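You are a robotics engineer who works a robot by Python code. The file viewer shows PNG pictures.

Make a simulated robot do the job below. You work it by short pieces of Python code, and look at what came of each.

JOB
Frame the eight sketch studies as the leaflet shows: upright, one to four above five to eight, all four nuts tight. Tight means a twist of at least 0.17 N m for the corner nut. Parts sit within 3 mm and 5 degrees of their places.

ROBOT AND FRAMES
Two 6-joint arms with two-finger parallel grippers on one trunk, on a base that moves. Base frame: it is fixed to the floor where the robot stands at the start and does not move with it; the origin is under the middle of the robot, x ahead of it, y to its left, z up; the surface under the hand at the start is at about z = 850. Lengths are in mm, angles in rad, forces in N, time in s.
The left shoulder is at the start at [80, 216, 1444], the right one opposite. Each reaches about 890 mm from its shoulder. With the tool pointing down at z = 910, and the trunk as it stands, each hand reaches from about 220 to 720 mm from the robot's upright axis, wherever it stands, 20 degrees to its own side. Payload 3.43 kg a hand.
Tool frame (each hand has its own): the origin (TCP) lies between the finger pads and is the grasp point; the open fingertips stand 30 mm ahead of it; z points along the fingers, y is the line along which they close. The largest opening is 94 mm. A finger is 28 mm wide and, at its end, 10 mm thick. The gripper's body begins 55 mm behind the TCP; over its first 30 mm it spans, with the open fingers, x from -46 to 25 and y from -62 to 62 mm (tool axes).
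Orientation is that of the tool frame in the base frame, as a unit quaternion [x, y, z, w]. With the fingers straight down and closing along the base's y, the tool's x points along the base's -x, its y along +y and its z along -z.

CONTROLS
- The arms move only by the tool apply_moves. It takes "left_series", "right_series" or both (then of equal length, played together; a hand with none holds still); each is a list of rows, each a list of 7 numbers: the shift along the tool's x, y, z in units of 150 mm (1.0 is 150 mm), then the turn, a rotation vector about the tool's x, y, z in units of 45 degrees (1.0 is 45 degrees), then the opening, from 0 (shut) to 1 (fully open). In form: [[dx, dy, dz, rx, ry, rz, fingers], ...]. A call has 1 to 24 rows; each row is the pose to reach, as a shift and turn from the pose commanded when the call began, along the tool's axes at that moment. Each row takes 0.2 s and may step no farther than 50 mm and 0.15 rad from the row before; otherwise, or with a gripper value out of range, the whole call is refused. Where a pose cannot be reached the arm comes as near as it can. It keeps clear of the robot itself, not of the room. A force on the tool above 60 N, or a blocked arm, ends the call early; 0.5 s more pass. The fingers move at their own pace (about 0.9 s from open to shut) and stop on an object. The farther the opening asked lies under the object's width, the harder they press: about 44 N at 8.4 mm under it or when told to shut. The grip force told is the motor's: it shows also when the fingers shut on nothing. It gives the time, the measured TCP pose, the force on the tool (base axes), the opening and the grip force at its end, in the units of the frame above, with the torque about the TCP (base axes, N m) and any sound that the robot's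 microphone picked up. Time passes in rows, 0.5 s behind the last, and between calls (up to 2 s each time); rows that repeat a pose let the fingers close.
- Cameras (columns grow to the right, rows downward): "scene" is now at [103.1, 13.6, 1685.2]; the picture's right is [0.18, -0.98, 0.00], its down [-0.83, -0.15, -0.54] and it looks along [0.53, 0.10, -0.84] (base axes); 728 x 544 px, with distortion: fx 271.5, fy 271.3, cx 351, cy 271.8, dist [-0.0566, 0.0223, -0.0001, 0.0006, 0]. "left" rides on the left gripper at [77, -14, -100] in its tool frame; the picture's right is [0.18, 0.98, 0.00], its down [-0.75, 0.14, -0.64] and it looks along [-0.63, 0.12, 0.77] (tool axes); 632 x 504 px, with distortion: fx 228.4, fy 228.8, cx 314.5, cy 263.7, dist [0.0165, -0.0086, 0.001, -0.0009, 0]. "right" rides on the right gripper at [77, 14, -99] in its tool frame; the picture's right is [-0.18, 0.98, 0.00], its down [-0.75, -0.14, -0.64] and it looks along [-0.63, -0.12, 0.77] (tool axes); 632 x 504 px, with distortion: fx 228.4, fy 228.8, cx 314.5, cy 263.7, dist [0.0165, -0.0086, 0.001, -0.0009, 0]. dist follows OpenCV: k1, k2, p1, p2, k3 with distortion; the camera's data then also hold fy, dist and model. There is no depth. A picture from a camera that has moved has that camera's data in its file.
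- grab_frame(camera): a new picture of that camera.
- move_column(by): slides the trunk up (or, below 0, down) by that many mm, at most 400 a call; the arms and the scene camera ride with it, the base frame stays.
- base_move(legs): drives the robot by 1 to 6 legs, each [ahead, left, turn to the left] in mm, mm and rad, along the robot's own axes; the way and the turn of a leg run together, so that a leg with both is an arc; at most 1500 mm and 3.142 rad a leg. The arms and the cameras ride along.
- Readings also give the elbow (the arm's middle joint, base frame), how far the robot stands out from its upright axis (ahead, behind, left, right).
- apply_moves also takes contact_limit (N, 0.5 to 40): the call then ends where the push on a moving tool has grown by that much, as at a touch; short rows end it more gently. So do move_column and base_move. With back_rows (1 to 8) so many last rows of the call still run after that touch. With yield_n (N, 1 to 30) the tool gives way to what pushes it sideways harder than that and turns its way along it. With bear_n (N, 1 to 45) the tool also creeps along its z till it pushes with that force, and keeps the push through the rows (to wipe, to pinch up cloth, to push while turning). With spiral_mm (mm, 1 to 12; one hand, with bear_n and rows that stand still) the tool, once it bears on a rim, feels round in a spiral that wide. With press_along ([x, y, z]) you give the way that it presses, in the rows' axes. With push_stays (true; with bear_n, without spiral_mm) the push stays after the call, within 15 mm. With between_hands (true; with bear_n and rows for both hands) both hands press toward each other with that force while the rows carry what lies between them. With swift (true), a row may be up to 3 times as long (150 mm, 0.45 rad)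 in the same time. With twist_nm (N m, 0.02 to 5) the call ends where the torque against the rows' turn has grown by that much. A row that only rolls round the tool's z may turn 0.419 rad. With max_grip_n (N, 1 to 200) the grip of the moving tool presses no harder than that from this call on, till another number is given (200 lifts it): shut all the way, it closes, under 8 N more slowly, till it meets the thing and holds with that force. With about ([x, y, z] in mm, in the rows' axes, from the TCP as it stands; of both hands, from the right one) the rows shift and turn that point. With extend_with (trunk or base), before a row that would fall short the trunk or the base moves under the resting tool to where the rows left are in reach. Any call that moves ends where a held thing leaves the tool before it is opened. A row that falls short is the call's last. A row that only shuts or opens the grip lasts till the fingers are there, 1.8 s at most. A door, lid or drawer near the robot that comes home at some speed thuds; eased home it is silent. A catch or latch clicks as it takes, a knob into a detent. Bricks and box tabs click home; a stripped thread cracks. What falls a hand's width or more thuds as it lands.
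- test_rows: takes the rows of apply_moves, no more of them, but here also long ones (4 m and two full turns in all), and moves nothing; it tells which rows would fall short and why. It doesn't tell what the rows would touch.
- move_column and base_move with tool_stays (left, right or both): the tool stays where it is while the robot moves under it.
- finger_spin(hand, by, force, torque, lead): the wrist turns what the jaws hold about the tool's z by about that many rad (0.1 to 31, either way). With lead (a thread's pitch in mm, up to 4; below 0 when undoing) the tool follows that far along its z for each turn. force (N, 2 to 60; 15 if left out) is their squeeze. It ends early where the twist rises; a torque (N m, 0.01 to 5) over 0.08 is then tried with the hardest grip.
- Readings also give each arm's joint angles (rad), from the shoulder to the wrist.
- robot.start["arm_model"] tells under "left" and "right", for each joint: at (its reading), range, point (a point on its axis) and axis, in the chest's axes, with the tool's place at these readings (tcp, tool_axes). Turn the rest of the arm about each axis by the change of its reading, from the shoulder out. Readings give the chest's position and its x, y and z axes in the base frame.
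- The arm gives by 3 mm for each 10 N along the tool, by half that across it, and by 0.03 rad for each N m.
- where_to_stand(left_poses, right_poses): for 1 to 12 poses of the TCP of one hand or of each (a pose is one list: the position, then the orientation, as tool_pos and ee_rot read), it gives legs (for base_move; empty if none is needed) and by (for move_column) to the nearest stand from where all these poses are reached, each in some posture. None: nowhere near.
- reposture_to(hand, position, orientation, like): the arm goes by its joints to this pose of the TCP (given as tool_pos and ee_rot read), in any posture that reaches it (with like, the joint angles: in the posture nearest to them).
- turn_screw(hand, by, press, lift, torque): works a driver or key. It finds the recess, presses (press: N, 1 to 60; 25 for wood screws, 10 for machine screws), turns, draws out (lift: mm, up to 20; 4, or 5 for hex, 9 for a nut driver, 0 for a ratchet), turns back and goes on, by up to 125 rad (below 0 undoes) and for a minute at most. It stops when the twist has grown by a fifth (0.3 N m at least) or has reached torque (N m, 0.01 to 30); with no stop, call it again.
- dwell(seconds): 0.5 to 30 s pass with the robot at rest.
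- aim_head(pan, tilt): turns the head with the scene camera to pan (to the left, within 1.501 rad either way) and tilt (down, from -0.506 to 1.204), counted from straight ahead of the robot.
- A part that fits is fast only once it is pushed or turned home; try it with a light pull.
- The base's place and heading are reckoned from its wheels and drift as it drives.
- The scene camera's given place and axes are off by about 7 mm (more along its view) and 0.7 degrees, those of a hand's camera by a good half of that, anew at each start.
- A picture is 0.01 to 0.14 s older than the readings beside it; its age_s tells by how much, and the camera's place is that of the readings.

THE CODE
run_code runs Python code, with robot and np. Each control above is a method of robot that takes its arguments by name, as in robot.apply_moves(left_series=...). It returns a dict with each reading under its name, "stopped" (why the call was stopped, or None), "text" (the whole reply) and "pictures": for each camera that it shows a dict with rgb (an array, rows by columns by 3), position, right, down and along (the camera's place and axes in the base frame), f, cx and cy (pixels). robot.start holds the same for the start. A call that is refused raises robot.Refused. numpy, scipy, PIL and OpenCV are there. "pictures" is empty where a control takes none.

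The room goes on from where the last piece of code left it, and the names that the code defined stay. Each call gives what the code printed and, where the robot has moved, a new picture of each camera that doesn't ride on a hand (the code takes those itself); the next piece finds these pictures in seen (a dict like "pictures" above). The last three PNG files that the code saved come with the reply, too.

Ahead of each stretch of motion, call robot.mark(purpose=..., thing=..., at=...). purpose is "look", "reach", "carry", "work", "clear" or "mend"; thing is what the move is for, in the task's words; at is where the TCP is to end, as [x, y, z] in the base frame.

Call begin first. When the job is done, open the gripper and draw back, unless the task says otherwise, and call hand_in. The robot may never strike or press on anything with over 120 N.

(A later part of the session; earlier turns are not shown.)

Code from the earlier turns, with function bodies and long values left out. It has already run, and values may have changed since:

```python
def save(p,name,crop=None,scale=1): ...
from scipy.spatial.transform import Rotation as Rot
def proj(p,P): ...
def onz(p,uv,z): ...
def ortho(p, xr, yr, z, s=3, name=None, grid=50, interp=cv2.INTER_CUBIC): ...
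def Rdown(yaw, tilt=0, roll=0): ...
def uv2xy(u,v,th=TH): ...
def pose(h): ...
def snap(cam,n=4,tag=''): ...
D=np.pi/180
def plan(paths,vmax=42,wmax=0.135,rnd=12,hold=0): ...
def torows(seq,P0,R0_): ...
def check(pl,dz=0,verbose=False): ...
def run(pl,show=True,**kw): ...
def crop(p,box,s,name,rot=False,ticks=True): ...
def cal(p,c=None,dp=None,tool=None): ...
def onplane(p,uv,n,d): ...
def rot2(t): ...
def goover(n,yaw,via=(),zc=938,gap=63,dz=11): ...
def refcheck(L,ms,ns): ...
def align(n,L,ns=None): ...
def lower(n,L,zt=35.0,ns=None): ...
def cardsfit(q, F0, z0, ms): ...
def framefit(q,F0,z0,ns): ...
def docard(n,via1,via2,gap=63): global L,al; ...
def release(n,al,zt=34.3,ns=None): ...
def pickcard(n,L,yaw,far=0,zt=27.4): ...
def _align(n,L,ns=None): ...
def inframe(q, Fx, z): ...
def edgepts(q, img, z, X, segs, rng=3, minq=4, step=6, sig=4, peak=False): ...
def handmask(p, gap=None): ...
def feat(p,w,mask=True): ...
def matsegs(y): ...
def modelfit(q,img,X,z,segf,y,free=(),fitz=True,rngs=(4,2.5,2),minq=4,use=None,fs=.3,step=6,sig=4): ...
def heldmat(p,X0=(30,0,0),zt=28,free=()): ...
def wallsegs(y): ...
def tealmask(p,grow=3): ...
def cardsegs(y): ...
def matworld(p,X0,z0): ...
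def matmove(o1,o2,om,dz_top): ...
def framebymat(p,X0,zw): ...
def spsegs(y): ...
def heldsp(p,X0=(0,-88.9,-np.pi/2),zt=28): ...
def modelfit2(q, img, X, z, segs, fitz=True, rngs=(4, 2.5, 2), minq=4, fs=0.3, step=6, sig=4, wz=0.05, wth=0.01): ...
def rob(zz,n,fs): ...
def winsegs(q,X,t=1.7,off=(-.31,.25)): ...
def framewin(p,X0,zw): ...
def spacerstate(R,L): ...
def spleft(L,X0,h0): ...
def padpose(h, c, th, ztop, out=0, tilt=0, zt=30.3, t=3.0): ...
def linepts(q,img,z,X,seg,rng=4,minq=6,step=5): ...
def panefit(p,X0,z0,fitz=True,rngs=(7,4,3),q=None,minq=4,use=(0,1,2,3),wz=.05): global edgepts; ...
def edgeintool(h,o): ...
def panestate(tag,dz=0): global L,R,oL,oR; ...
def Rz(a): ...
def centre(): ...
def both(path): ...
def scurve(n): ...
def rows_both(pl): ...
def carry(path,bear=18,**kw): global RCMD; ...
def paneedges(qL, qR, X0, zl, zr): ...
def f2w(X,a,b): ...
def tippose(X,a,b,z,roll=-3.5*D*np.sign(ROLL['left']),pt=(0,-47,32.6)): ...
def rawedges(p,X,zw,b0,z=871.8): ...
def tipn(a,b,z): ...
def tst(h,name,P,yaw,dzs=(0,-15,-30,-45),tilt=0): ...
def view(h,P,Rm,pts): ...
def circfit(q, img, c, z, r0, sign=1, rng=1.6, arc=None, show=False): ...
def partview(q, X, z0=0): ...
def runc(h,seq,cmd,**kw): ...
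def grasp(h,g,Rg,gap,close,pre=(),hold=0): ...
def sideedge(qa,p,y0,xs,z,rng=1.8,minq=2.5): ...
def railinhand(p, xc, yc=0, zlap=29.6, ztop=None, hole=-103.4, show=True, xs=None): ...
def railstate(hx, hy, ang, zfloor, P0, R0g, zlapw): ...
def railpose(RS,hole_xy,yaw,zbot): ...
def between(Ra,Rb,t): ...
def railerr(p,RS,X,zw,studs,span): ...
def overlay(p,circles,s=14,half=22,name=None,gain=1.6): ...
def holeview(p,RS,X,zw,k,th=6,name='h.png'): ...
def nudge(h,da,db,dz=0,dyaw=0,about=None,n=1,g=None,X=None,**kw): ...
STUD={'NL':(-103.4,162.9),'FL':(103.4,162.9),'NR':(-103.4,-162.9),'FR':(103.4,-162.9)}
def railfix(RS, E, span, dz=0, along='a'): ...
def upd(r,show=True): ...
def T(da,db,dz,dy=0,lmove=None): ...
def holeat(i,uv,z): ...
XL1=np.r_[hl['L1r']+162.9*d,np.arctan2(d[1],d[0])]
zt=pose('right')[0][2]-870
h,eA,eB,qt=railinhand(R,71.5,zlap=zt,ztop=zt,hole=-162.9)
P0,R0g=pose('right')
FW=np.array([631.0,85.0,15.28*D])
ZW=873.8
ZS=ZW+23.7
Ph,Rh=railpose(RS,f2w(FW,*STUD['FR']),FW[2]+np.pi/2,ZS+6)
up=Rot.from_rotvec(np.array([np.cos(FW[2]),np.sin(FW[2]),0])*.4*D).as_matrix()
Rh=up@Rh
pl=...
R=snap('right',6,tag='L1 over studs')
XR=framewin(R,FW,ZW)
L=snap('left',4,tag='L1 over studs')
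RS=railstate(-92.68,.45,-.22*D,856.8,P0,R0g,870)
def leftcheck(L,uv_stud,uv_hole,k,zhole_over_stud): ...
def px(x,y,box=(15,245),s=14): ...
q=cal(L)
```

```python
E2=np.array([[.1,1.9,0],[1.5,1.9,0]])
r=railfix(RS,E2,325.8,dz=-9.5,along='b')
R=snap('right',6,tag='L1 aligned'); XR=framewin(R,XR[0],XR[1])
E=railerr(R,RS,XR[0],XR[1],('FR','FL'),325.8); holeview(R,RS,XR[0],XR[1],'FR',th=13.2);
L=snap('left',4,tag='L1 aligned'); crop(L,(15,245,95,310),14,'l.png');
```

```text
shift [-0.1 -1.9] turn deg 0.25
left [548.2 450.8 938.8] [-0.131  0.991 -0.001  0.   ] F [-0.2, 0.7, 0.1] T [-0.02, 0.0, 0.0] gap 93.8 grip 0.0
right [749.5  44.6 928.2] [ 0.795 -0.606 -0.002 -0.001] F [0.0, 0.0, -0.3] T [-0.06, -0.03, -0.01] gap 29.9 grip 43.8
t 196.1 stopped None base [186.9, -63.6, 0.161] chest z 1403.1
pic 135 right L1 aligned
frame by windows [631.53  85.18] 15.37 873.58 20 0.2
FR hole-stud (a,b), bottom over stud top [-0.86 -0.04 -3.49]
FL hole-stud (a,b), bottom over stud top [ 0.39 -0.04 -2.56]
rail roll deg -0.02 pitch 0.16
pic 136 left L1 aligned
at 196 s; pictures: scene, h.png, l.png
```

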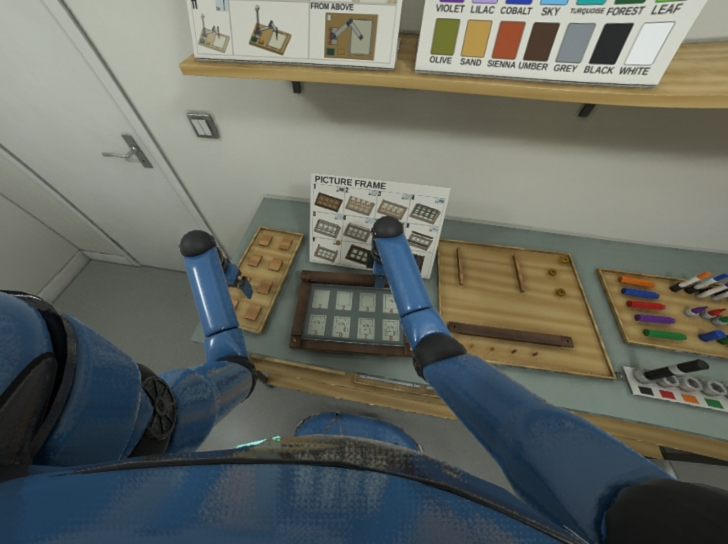

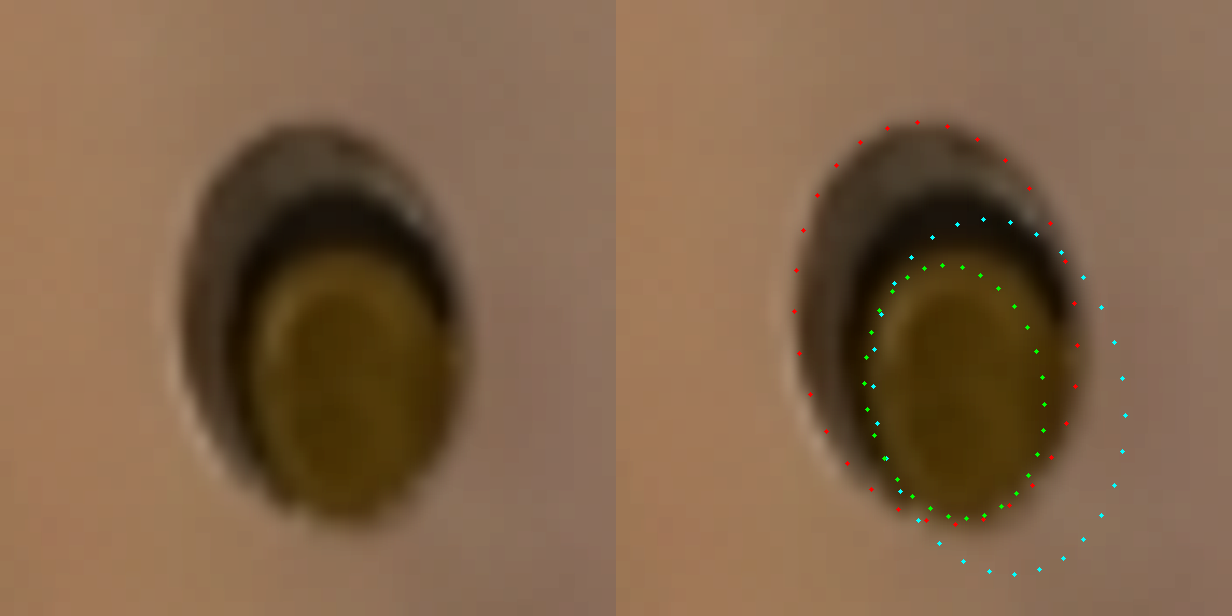

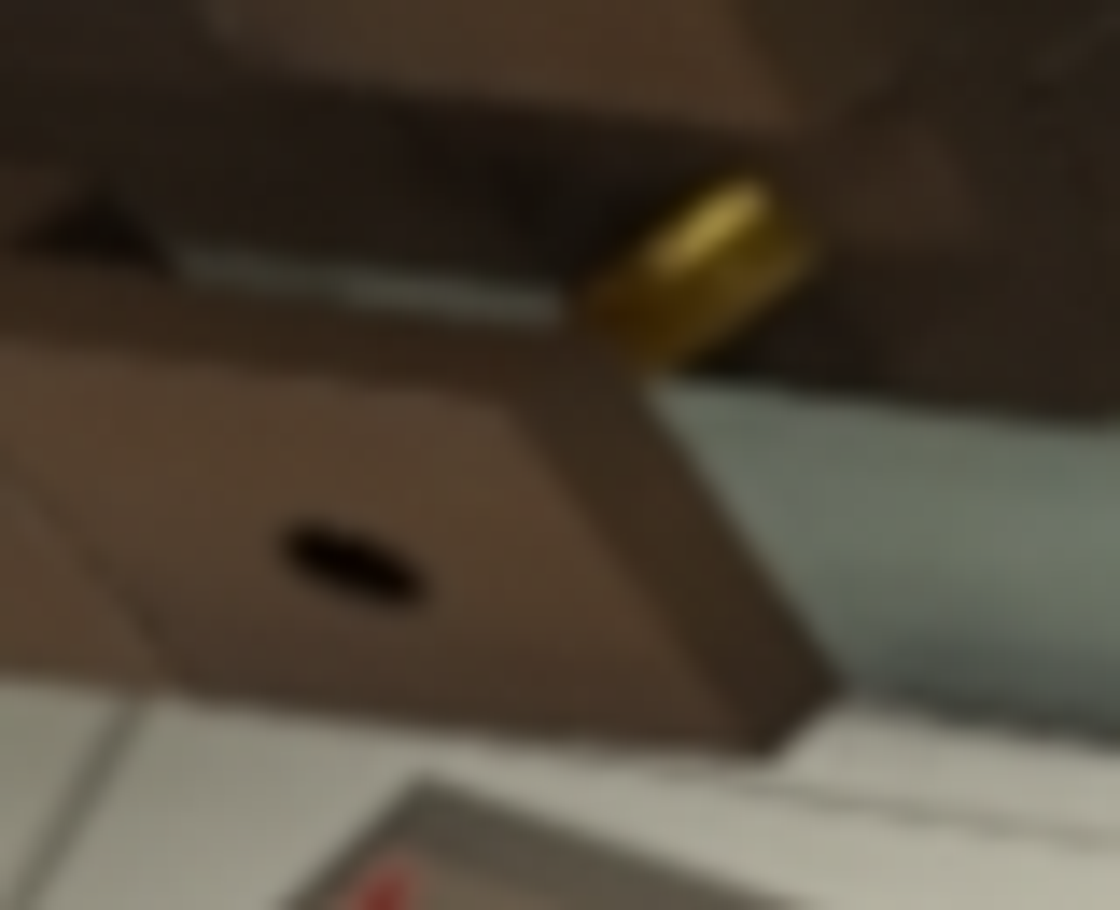

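```python
leftcheck(L,px(543,403),px(352,565),'FL',-2.6+13.2+1.8)
P,Rm=pose('right'); h1=P+Rm@RS['hole']; Q=Rz(.2*D); P1=h1+Q@(P-h1)+np.r_[rot2(FW[2])@[.8,0],0]
robot.mark(purpose='carry',thing='long rail',at=(P-[0,0,21]).round().tolist())
r=run({'right':[(P1+[0,0,-z],Q@Rm,20) for z in (1,2.5,5,8,11,13.5,16,18.5,20.5)]},contact_limit=4)
R=snap('right',6,tag='L1 down'); XR=framewin(R,XR[0],XR[1])
E=railerr(R,RS,XR[0],XR[1],('FR','FL'),325.8); save(R,'r.png',scale=2)
L=snap('left',4,tag='L1 down'); crop(L,(15,230,95,295),14,'l.png');
```

```text
stud [ 99.9 170.6] hole-stud [ 1.28 -0.8 ] across 0.45 across dir [0.76 0.65] along 1.44
left [548.2 450.7 938.8] [-0.131  0.991 -0.001  0.   ] F [0.6, -0.7, 0.0] T [0.01, 0.0, -0.03] gap 93.8 grip 0.1
right [749.1  43.8 914.7] [ 0.797 -0.604 -0.002  0.   ] F [-0.2, -0.1, -0.9] T [-0.07, -0.01, -0.08] gap 29.9 grip 44.6
t 198.2 stopped stopped in row 8 (right hand): the force on the tool changed by as much as was asked; the commanded pose now lies on the row's line, as far along as the tool got base [187.0, -63.6, 0.161] chest z 1403.1
pic 137 right L1 down
frame by windows [630.96  85.28] 15.37 874.52 20 0.18
FR hole-stud (a,b), bottom over stud top [ -0.49  -1.   -17.81]
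FL hole-stud (a,b), bottom over stud top [ -1.03  -1.   -17.28]
rail roll deg 0.07 pitch 0.09
pic 138 left L1 down
at 198 s; pictures: scene, r.png, l.png
```

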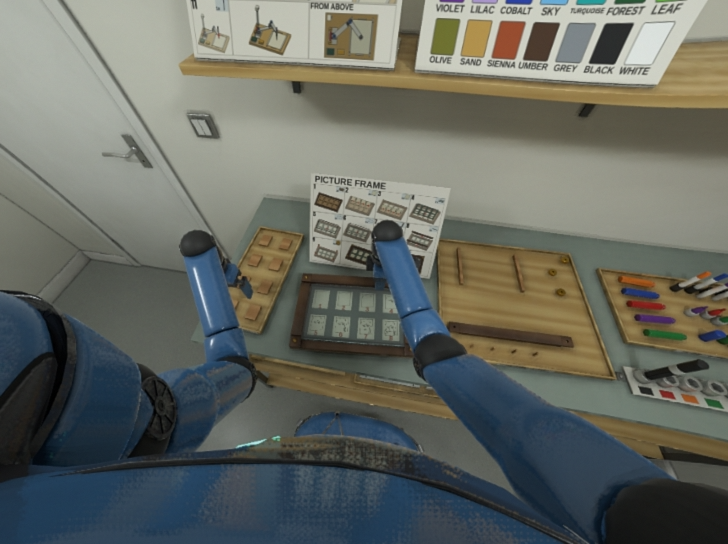

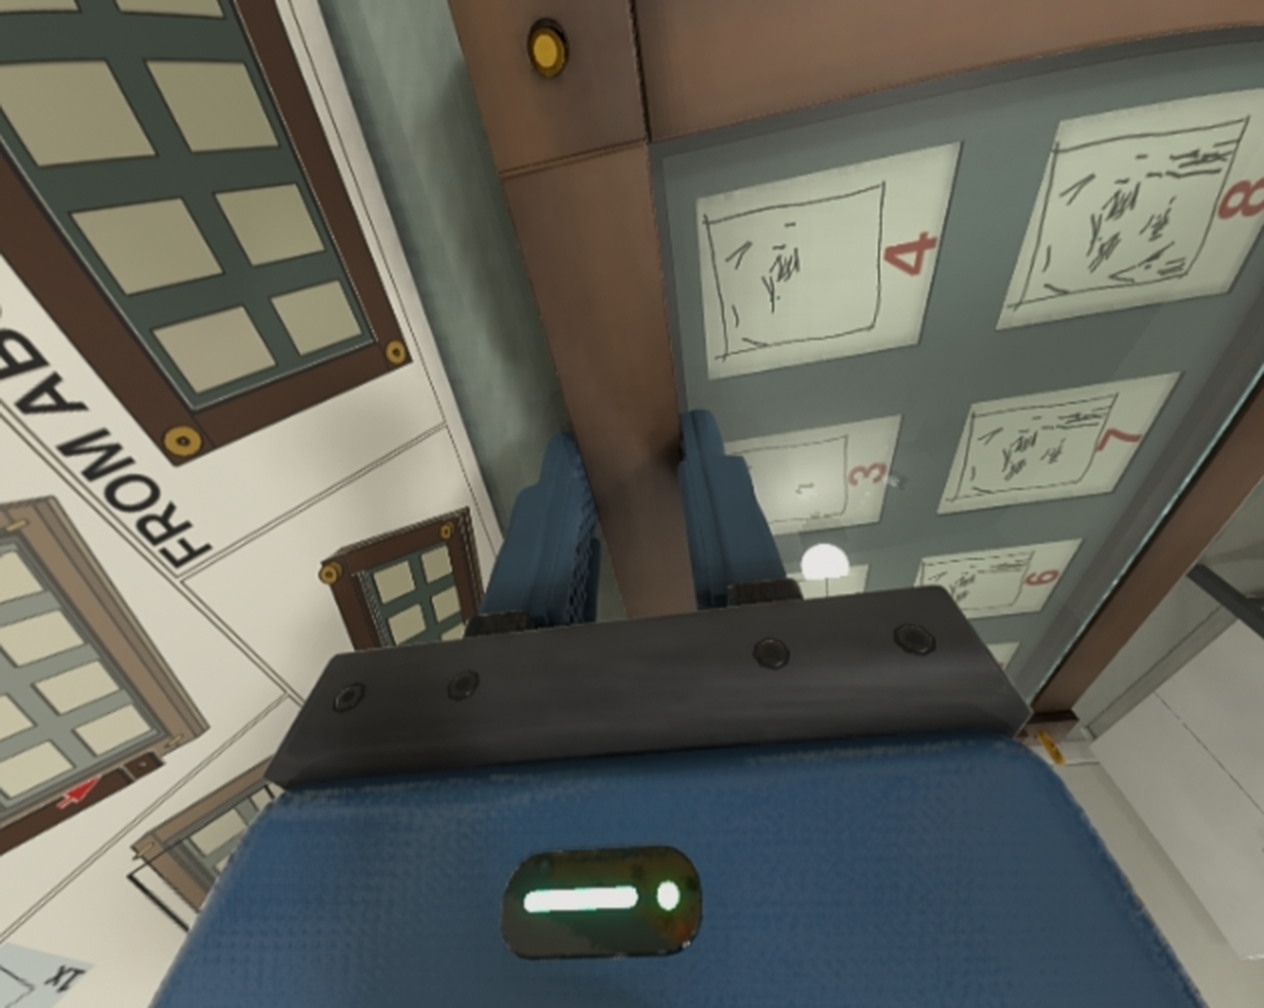

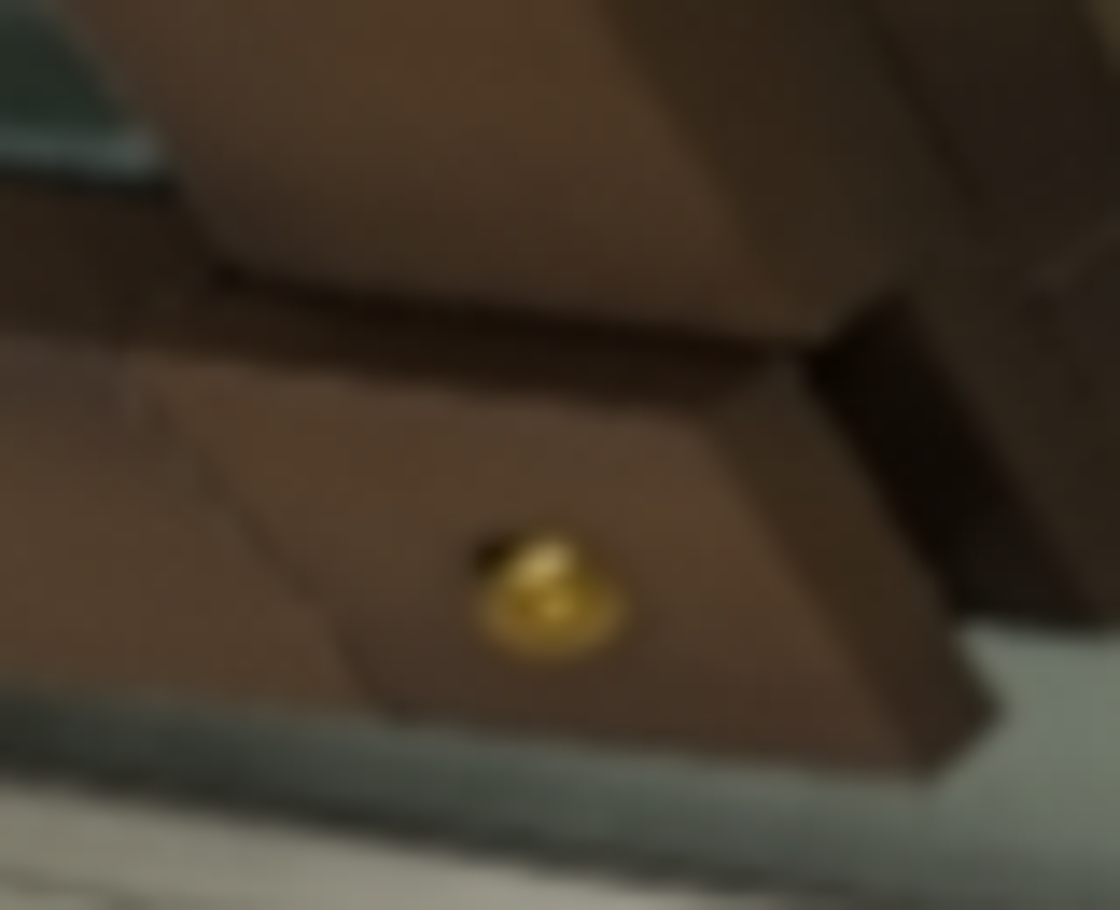

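```python
P,Rm=pose('right'); h1=P+Rm@RS['hole']; Q=Rz(-.25*D); P1=h1+Q@(P-h1)+np.r_[rot2(FW[2])@[.7,1.0],0]
r=run({'right':[(P1+[0,0,-z],Q@Rm,20) for z in (0,0,1,2.5,4,5.5,6.8)]},contact_limit=5)
R=snap('right',6,tag='L1 down 2'); XR=framewin(R,XR[0],XR[1])
E=railerr(R,RS,XR[0],XR[1],('FR','FL'),325.8); crop(R,(200,0,420,130),5,'r.png')
L=snap('left',4,tag='L1 down 2'); crop(L,(15,230,95,295),14,'l.png');
```

```text
left [548.1 450.7 938.9] [-0.131  0.991 -0.001  0.   ] F [0.4, 0.3, -0.1] T [0.0, -0.02, 0.0] gap 93.8 grip 0.1
right [750.5  45.4 907.9] [ 0.797 -0.604 -0.002  0.001] F [-0.9, 0.1, -1.2] T [-0.07, -0.04, -0.03] gap 29.9 grip 44.0
t 200.1 stopped None base [187.0, -63.6, 0.161] chest z 1403.1
pic 139 right L1 down 2
frame by windows [631.87  85.82] 15.26 873.78 19 0.22
FR hole-stud (a,b), bottom over stud top [  0.53   0.05 -23.76]
FL hole-stud (a,b), bottom over stud top [ -0.65   0.05 -23.62]
rail roll deg 0.16 pitch 0.02
pic 140 left L1 down 2
at 200 s; pictures: scene, r.png, l.png
```

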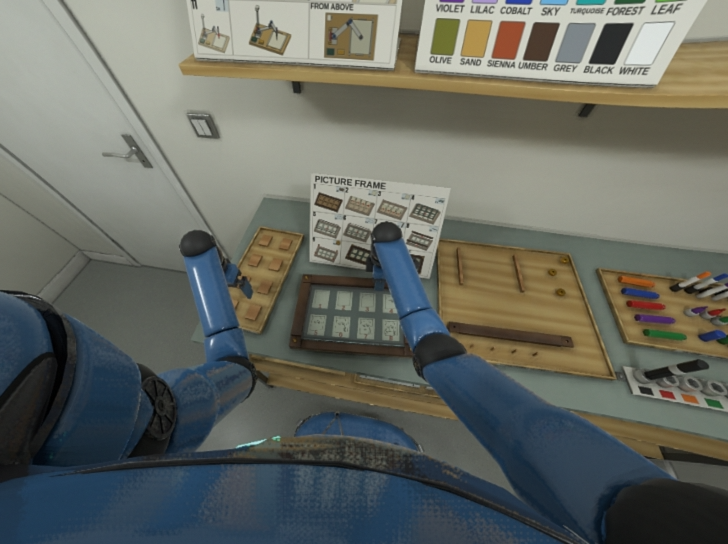

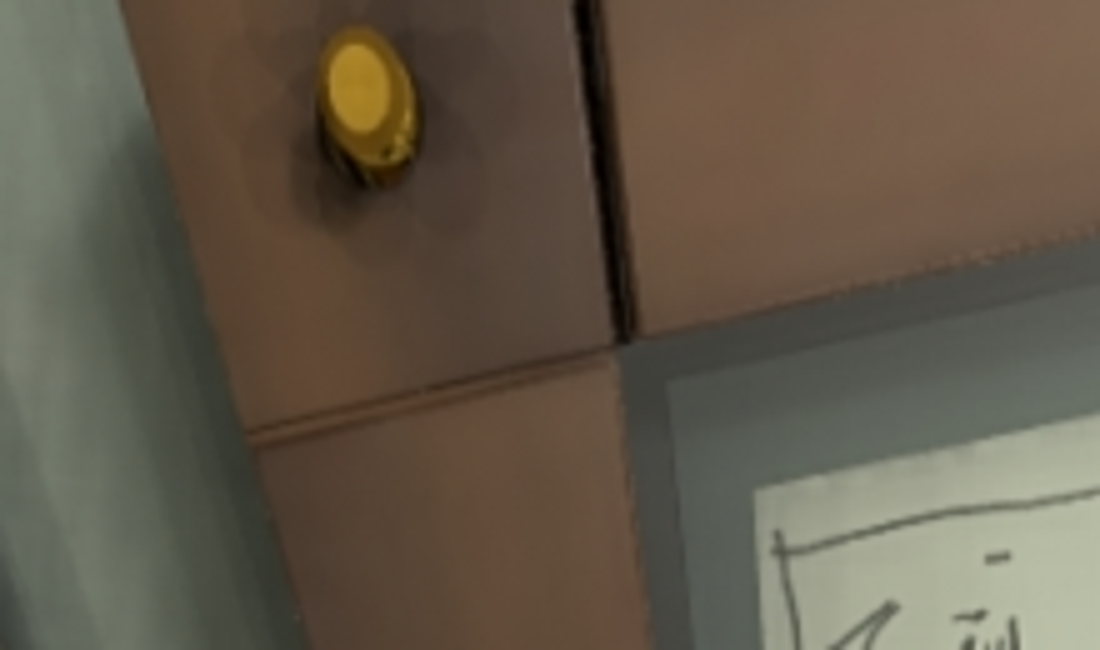

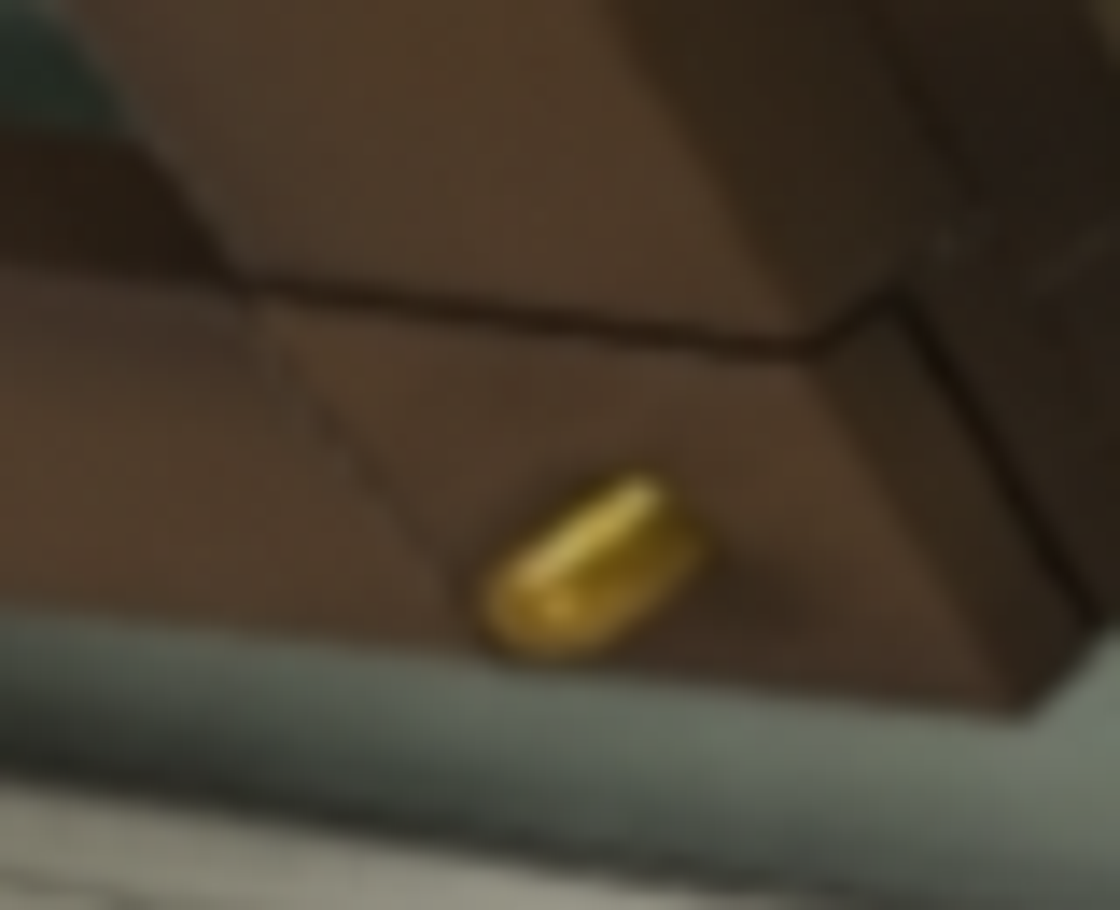

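```python
P,Rm=pose('right')
robot.mark(purpose='clear',thing='long rail',at=(P+[0,0,26]).round().tolist())
r=run({'right':[(P+[0,0,-.6],Rm,20),(P+[0,0,-.6],Rm,44)]},show=False)
thL2=XL1[2]-.25*D; hr=f2w(XL1,-161.6,55.8); XL2=np.r_[hr+162.9*np.array([np.cos(thL2),np.sin(thL2)]),thL2]
g=np.r_[f2w(XL2,-72,0),920]
P,Rm=pose('right')
pl=plan({'right':[(P+[0,0,31],Rm,44),(np.r_[f2w(FW,80,-230),938],Rm,44),(g,Rdown(XL2[2]),46)]},rnd=8,vmax=46); check(pl)
robot.mark(purpose='reach',thing='long rail',at=[*g[:2].round().tolist(),892])
r=run(pl)
R=snap('right',6,tag='over L2'); save(R,'r.png',scale=1)
qa=partview(cal(R),XL2,870); print(qa['position']); ortho(qa,(-190,60),(-60,80),0,s=4.5,grid=20,name='o.png');
```

```text
right 13 rows; max ik err 0.0 at 1 qmin [-0.43  0.29  0.    1.17  0.   -1.9  -2.16] qmax [ 0.55  0.57  0.    1.61  0.   -1.74 -1.25] maxstep 0.11
left [548.1 450.5 939. ] [-0.131  0.991 -0.001  0.   ] F [-0.3, 0.4, 0.4] T [-0.01, -0.01, 0.0] gap 93.8 grip 0.0
right [ 734.  -444.8  918.4] [ 0.771 -0.636 -0.002 -0.004] F [0.3, 0.2, 0.3] T [0.0, 0.0, 0.02] gap 46.1 grip 0.0
t 204.0 stopped None base [186.9, -63.6, 0.161] chest z 1403.8
pic 141 right over L2
[-152.56272619   14.98177492  145.41449104]
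at 204 s; pictures: scene, r.png, o.png
```

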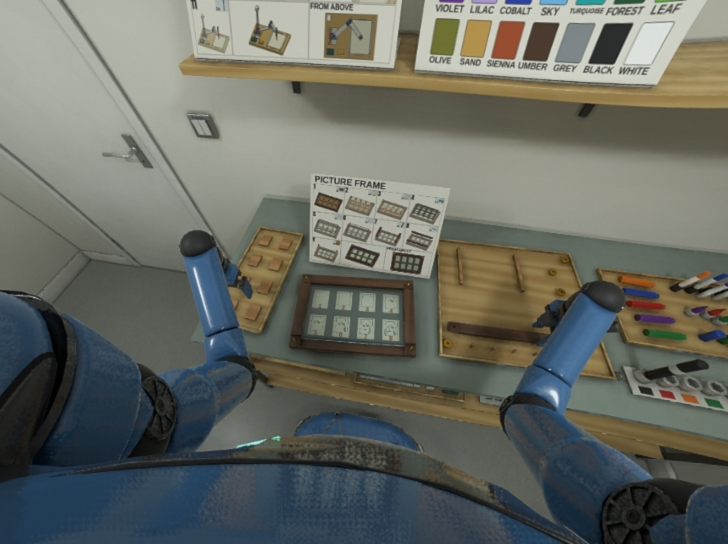

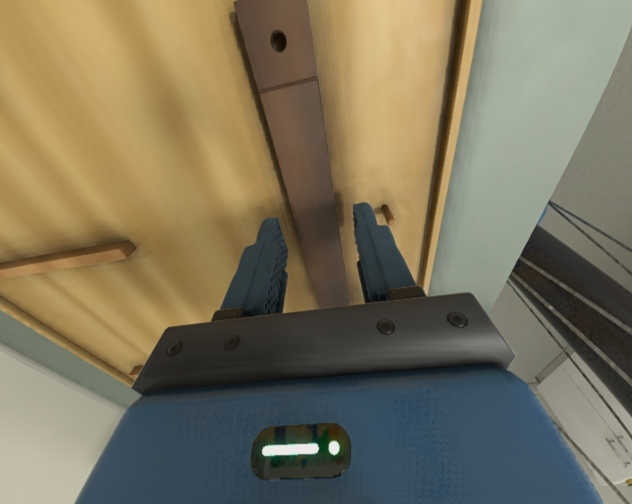

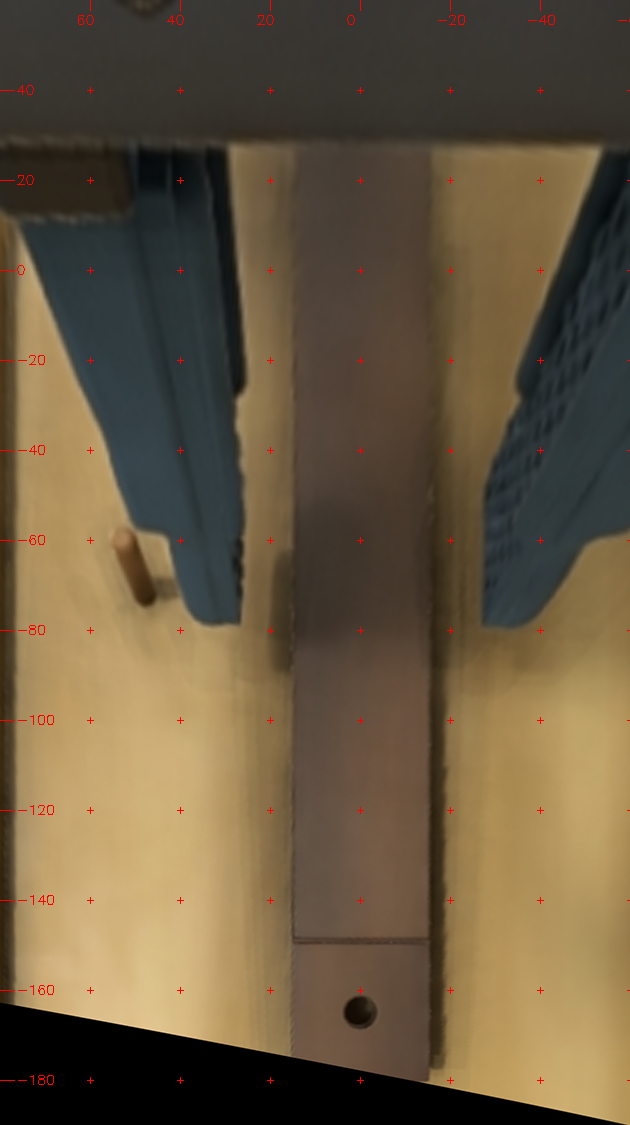

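```python
XL2b=np.r_[f2w(XL2,-2,-.35),XL2[2]-.1*D]
g=np.r_[f2w(XL2b,-72,0),891.3]; Rg=Rdown(XL2b[2])
robot.mark(purpose='reach',thing='long rail',at=g.round().tolist())
r=grasp('right',g,Rg,46,20,pre=[(0,0,14),(0,0,4)])
R=snap('right',6,tag='L2 gripped'); save(R,'r.png',scale=1)
zt=pose('right')[0][2]-870
h,eA,eB,qt=railinhand(R,71.5,zlap=zt,ztop=zt,hole=-162.9)
P0,R0g=pose('right'); RS=railstate(h[0],.4,-.15*D,856.8,P0,R0g,870); print(RS)
FW=np.array([631.5,85.3,15.32*D]); ZW=873.8; ZS=ZW+23.7
Ph,Rh=railpose(RS,f2w(FW,*STUD['NR']),FW[2]+np.pi/2,ZS+5); print(Ph)
pl=plan({'right':[(P0+[0,0,40],R0g,20),(np.r_[(P0+(Ph-P0)*.15)[:2],940],between(R0g,Rh,.3),20),(np.r_[Ph[:2],940],Rh,20),(Ph,Rh,20,.5)]},rnd=8,vmax=44)
check(pl); print(robot.test_rows(right_series=torows(pl['right']+[(Ph-[0,0,31],Rh,20)],*pose('right')))['text'])
```

```text
down [734.4, -440.8, 891.4] [-0.4  0.5 -0.4]
left [548.  450.6 939. ] [-0.131  0.991 -0.001  0.   ] F [-0.8, 0.2, -0.1] T [-0.03, 0.0, -0.04] gap 93.8 grip 0.0
right [ 734.5 -440.9  891.3] [ 0.774 -0.634  0.     0.001] F [-0.4, 0.3, -0.3] T [-0.08, -0.05, -0.04] gap 30.3 grip 43.7
t 205.9 stopped None base [186.9, -63.6, 0.161] chest z 1403.8
pic 142 right L2 gripped
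hole [-91.64   0.44   3.61] 0.04
[[-71.64 -66.64 -61.64 -56.64 -51.64 -46.64 -41.64 -36.64 -31.64 -26.64 -21.64]
 [ 15.81  15.8   15.79  15.74  15.66  15.62  15.58  15.56  15.59  15.34  15.41]
 [ 42.5   43.09  40.29  37.48  31.76  27.9   26.26  23.84  24.22  16.91  18.72]]
[[-71.64 -66.64 -61.64 -56.64 -51.64 -46.64 -41.64 -36.64 -31.64 -26.64 -21.64  50.    55.    60.    65.  ]
 [-14.85 -14.84 -14.89 -14.94 -15.   -14.99 -15.07 -15.11 -15.14 -15.2  -15.25 -15.5  -15.78 -15.56 -16.05]
 [ 56.79  60.53  60.71  64.72  65.32  56.58  55.8   56.56  51.11  56.34  54.12   7.03   6.13  10.23  16.92]]
{'R': array([[-0.99999577, -0.00261995,  0.00126669],
       [-0.00261799,  0.99999538,  0.0015464 ],
       [-0.00127074,  0.00154308, -0.999998  ]]), 'hole': array([91.62425325,  0.37958749, 34.49997363])}
[550.78021676 -10.66846799 936.88325804]
right 13 rows; max ik err 2.4 at 8 qmin [-0.63 -0.03  0.    1.5  -0.   -2.01 -2.16] qmax [ 0.55  0.33  0.    2.05 -0.   -1.83 -1.05] maxstep 0.13
every row is in reach
at 206 s; pictures: scene, r.png
```

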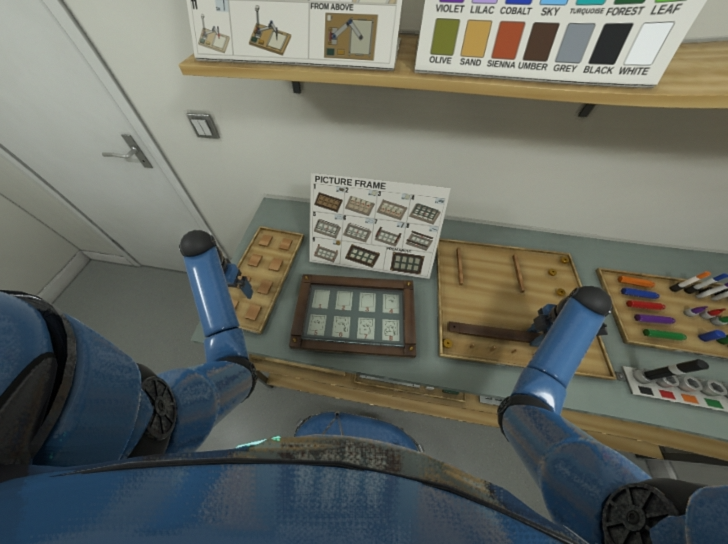

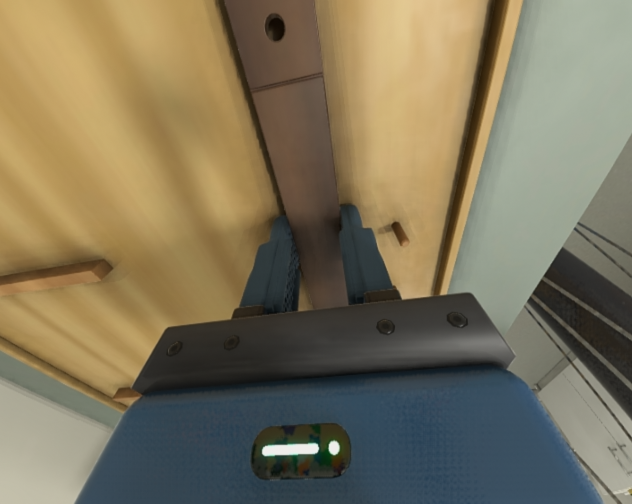

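```python
up=Rot.from_rotvec(np.array([np.cos(FW[2]),np.sin(FW[2]),0])*.1*D).as_matrix(); Rh=up@Rh
pl=plan({'right':[(P0+[0,0,36],R0g,20),(np.r_[uv2xy(645,-490),940],between(R0g,Rh,.2),20),(np.r_[uv2xy(600,-230),940],between(R0g,Rh,.7),20),(np.r_[Ph[:2],939.5],Rh,20),(Ph,Rh,20,.5)]},rnd=10,vmax=44)
check(pl); print(robot.test_rows(right_series=torows(pl['right']+[(Ph-[0,0,31],Rh,20)],*pose('right')))['text'])
robot.mark(purpose='carry',thing='long rail',at=(Ph-[0,0,29]).round().tolist())
r=run(pl)
R=snap('right',6,tag='L2 over studs'); save(R,'r.png',scale=2)
h2,eA,eB,qt=railinhand(R,71.5,zlap=zt,ztop=zt,hole=-162.9)
XR=framewin(R,FW,ZW)
E=railerr(R,RS,XR[0],XR[1],('NR','NL'),325.8); holeview(R,RS,XR[0],XR[1],'NR',th=13.2);
```

```text
right 13 rows; max ik err 1.2 at 9 qmin [-0.63  0.02  0.    1.5  -0.   -2.01 -2.16] qmax [ 0.55  0.33  0.    1.99  0.   -1.83 -1.05] maxstep 0.12
every row is in reach
left [548.  450.7 938.9] [-0.131  0.991 -0.001  0.   ] F [0.1, 0.2, 0.0] T [-0.01, 0.04, 0.01] gap 93.8 grip 0.0
right [551.6  -8.5 933.7] [ 0.795 -0.606  0.001  0.004] F [0.0, 0.0, -0.3] T [-0.07, -0.02, -0.01] gap 30.1 grip 43.7
t 209.0 stopped None base [186.9, -63.6, 0.161] chest z 1403.8
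pic 143 right L2 over studs
hole [-91.71   0.48   3.62] 0.06
[[-56.71 -51.71 -46.71 -21.71]
 [ 16.89  16.91  16.91  16.92]
 [ 58.25  64.31  60.02  43.38]]
[[-71.71 -66.71 -61.71 -56.71 -51.71 -46.71 -41.71 -36.71 -31.71 -26.71 -21.71  45.    50.    55.    60.    65.  ]
 [-15.07 -15.1  -15.12 -15.19 -15.64 -15.18 -15.28 -15.27 -15.39 -15.55 -15.51 -15.81 -15.79 -15.93 -15.76 -15.83]
 [ 17.58  52.9   62.58  62.32  30.1   47.63  73.12  67.    20.27  23.27  28.58  63.31  61.77  56.17  74.67  72.07]]
frame by windows [630.85  85.58] 15.33 872.36 18 0.18
NR hole-stud (a,b), bottom over stud top [1.6  1.27 3.74]
NL hole-stud (a,b), bottom over stud top [2.23 1.26 2.05]
rail roll deg 0.21 pitch -0.3
at 209 s; pictures: scene, r.png, h.png
```

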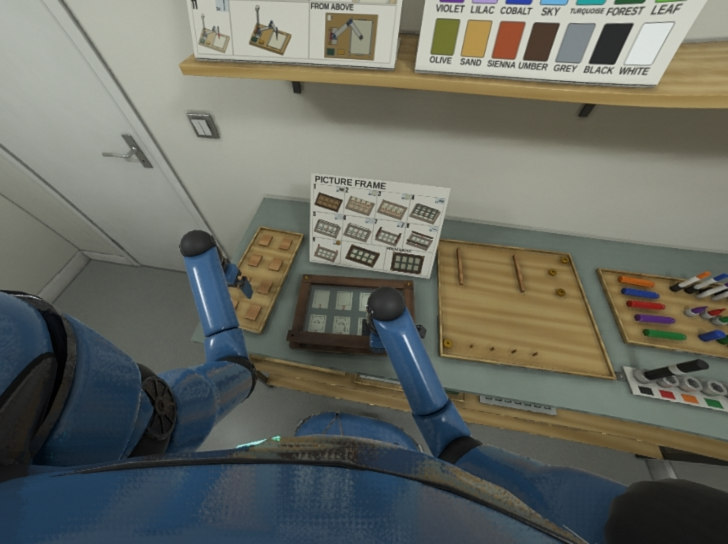

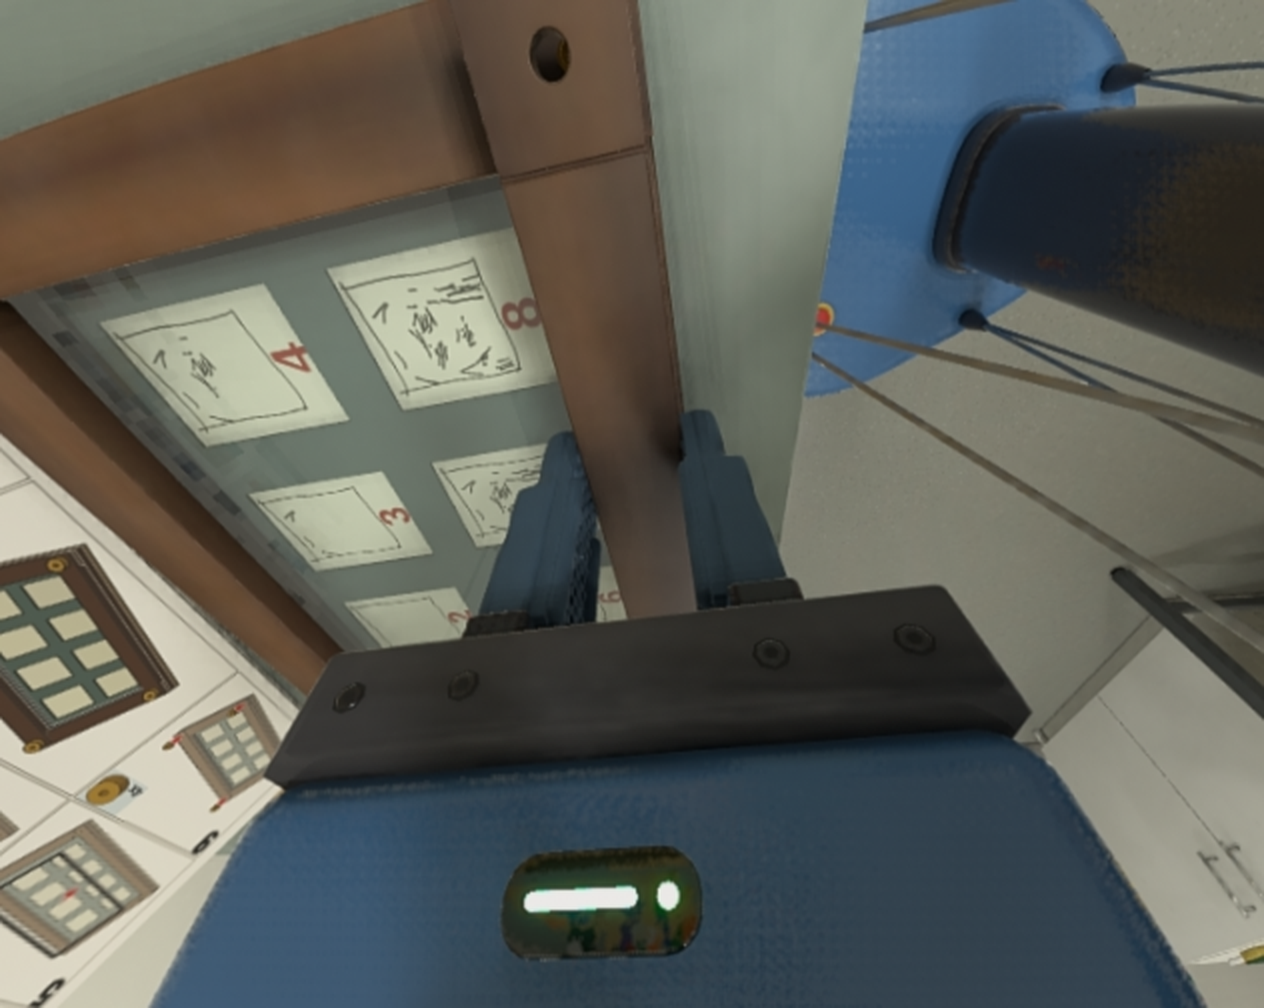

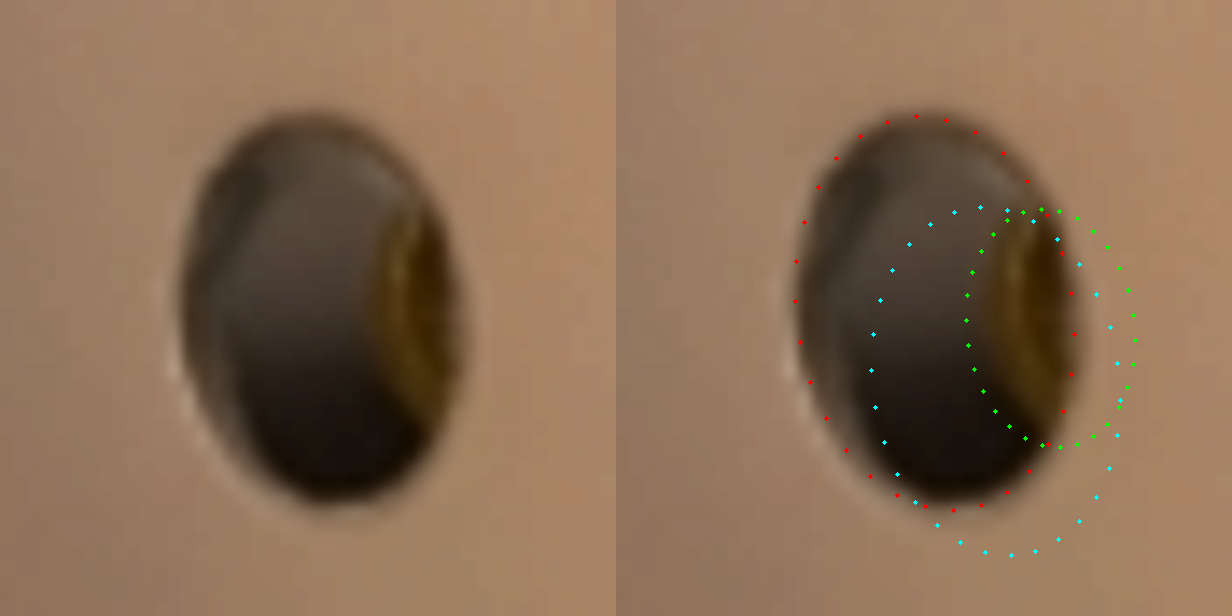

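```python
RS=railstate(-91.7,.48,-.34*D,856.8,P0,R0g,870)
E=railerr(R,RS,XR[0],XR[1],('NR','NL'),325.8)
qf=partview(cal(R),XR[0],XR[1]); print(qf['position'])
def aedge(qf,p,a0,bs,z,rng=1.5):
    # an edge that runs along b, at a0
    r_=dict(qf); M=np.array([[0,1,0],[-1,0,0],[0,0,1.]])
    for k in ('position','right','down','along'): r_[k]=M@qf[k]
    e=sideedge(r_,p,-a0,bs,z,rng=rng); e[:,1]*=-1; return e
print(aedge(qf,R,-119,np.arange(-175,-70,8),0).round(2).T)
ortho(qf,(-135,-75),(-190,-60),0,s=10,grid=10,name='o.png')
L=snap('left',4,tag='L2 over studs'); save(L,'l.png'); print(proj(cal(L),np.r_[f2w(FW,*STUD['NL']),897]))
S=snap('scene',8,'L2 over'); crop(S,(275,315,325,360),16,'s.png');
```

```text
NR hole-stud (a,b), bottom over stud top [1.52 1.21 3.74]
NL hole-stud (a,b), bottom over stud top [3.23 1.2  2.05]
rail roll deg 0.2 pitch -0.3
[-113.31246058 -146.09518549  159.59475637]
[[-167.   -159.   -151.   -143.   -135.   -127.   -119.   -111.   -103.    -95.    -87.    -79.    -71.  ]
 [-120.41 -120.35 -120.36 -120.05 -120.1  -120.   -119.93 -119.94 -120.04 -120.1  -120.04 -120.01 -119.97]
 [  65.75   65.89   71.06   66.     48.53   54.26   54.14   61.94   52.17   46.14   39.79   39.02   37.8 ]]
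pic 144 left L2 over studs
[nan nan]
pic 145 scene L2 over
at 209 s; pictures: o.png, l.png, s.png
```

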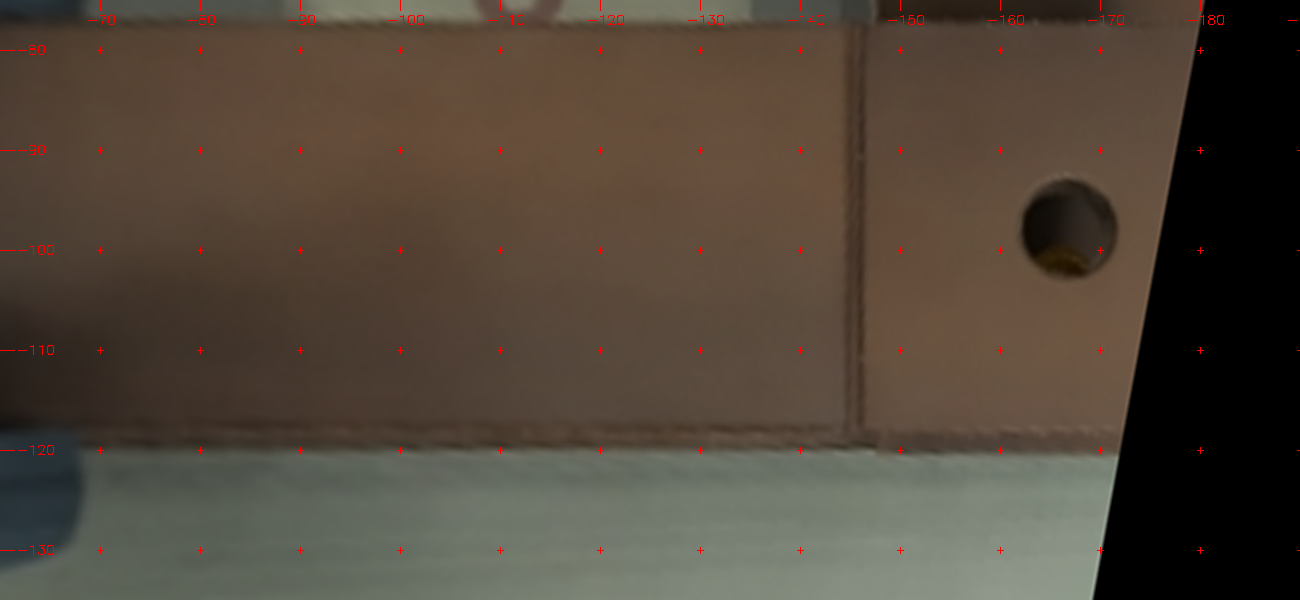

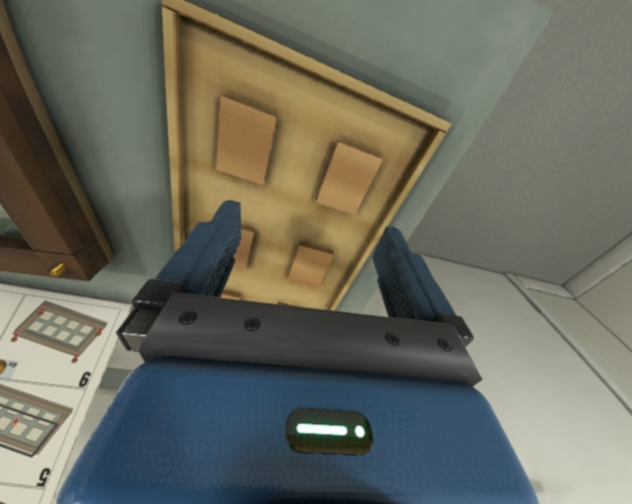

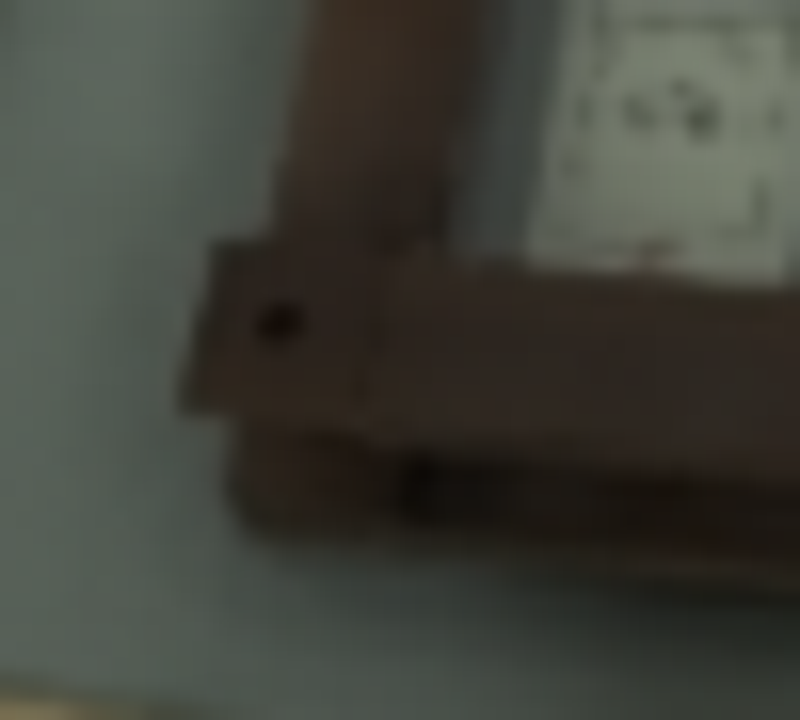

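```python
P,Rm=pose('right'); h1=P+Rm@RS['hole']; ax=np.array([np.cos(FW[2]),np.sin(FW[2]),0])
Q=Rz(.48*D)@Rot.from_rotvec(ax*.3*D).as_matrix()
P1=h1+Rz(.35*D)@(P-h1)+np.r_[rot2(FW[2])@[-2.7,-1.6],-6.3]
r=run({'right':[(P1,Q@Rm,20)]})
R=snap('right',6,tag='L2 aligned'); XR=framewin(R,XR[0],XR[1])
E=railerr(R,RS,XR[0],XR[1],('NR','NL'),325.8); holeview(R,RS,XR[0],XR[1],'NR',th=13.2);
qf=partview(cal(R),XR[0],XR[1]); ortho(qf,(-135,-75),(-190,-60),0,s=10,grid=10,name='o.png');
```

```text
left [547.8 450.5 939.1] [-0.131  0.991 -0.001  0.   ] F [0.2, -1.1, -0.2] T [-0.02, -0.03, -0.02] gap 93.8 grip 0.0
right [548.3 -13.1 928. ] [ 0.798 -0.603  0.    -0.003] F [-0.8, -0.1, -1.3] T [-0.04, -0.02, -0.03] gap 30.1 grip 43.9
t 209.6 stopped None base [186.9, -63.6, 0.161] chest z 1403.8
pic 146 right L2 aligned
frame by windows [630.39  83.64] 15.28 873.55 19 0.23
NR hole-stud (a,b), bottom over stud top [-0.67 -0.34 -4.08]
NL hole-stud (a,b), bottom over stud top [-1.97 -0.35 -2.48]
rail roll deg -0.36 pitch 0.28
at 210 s; pictures: scene, h.png, o.png
```

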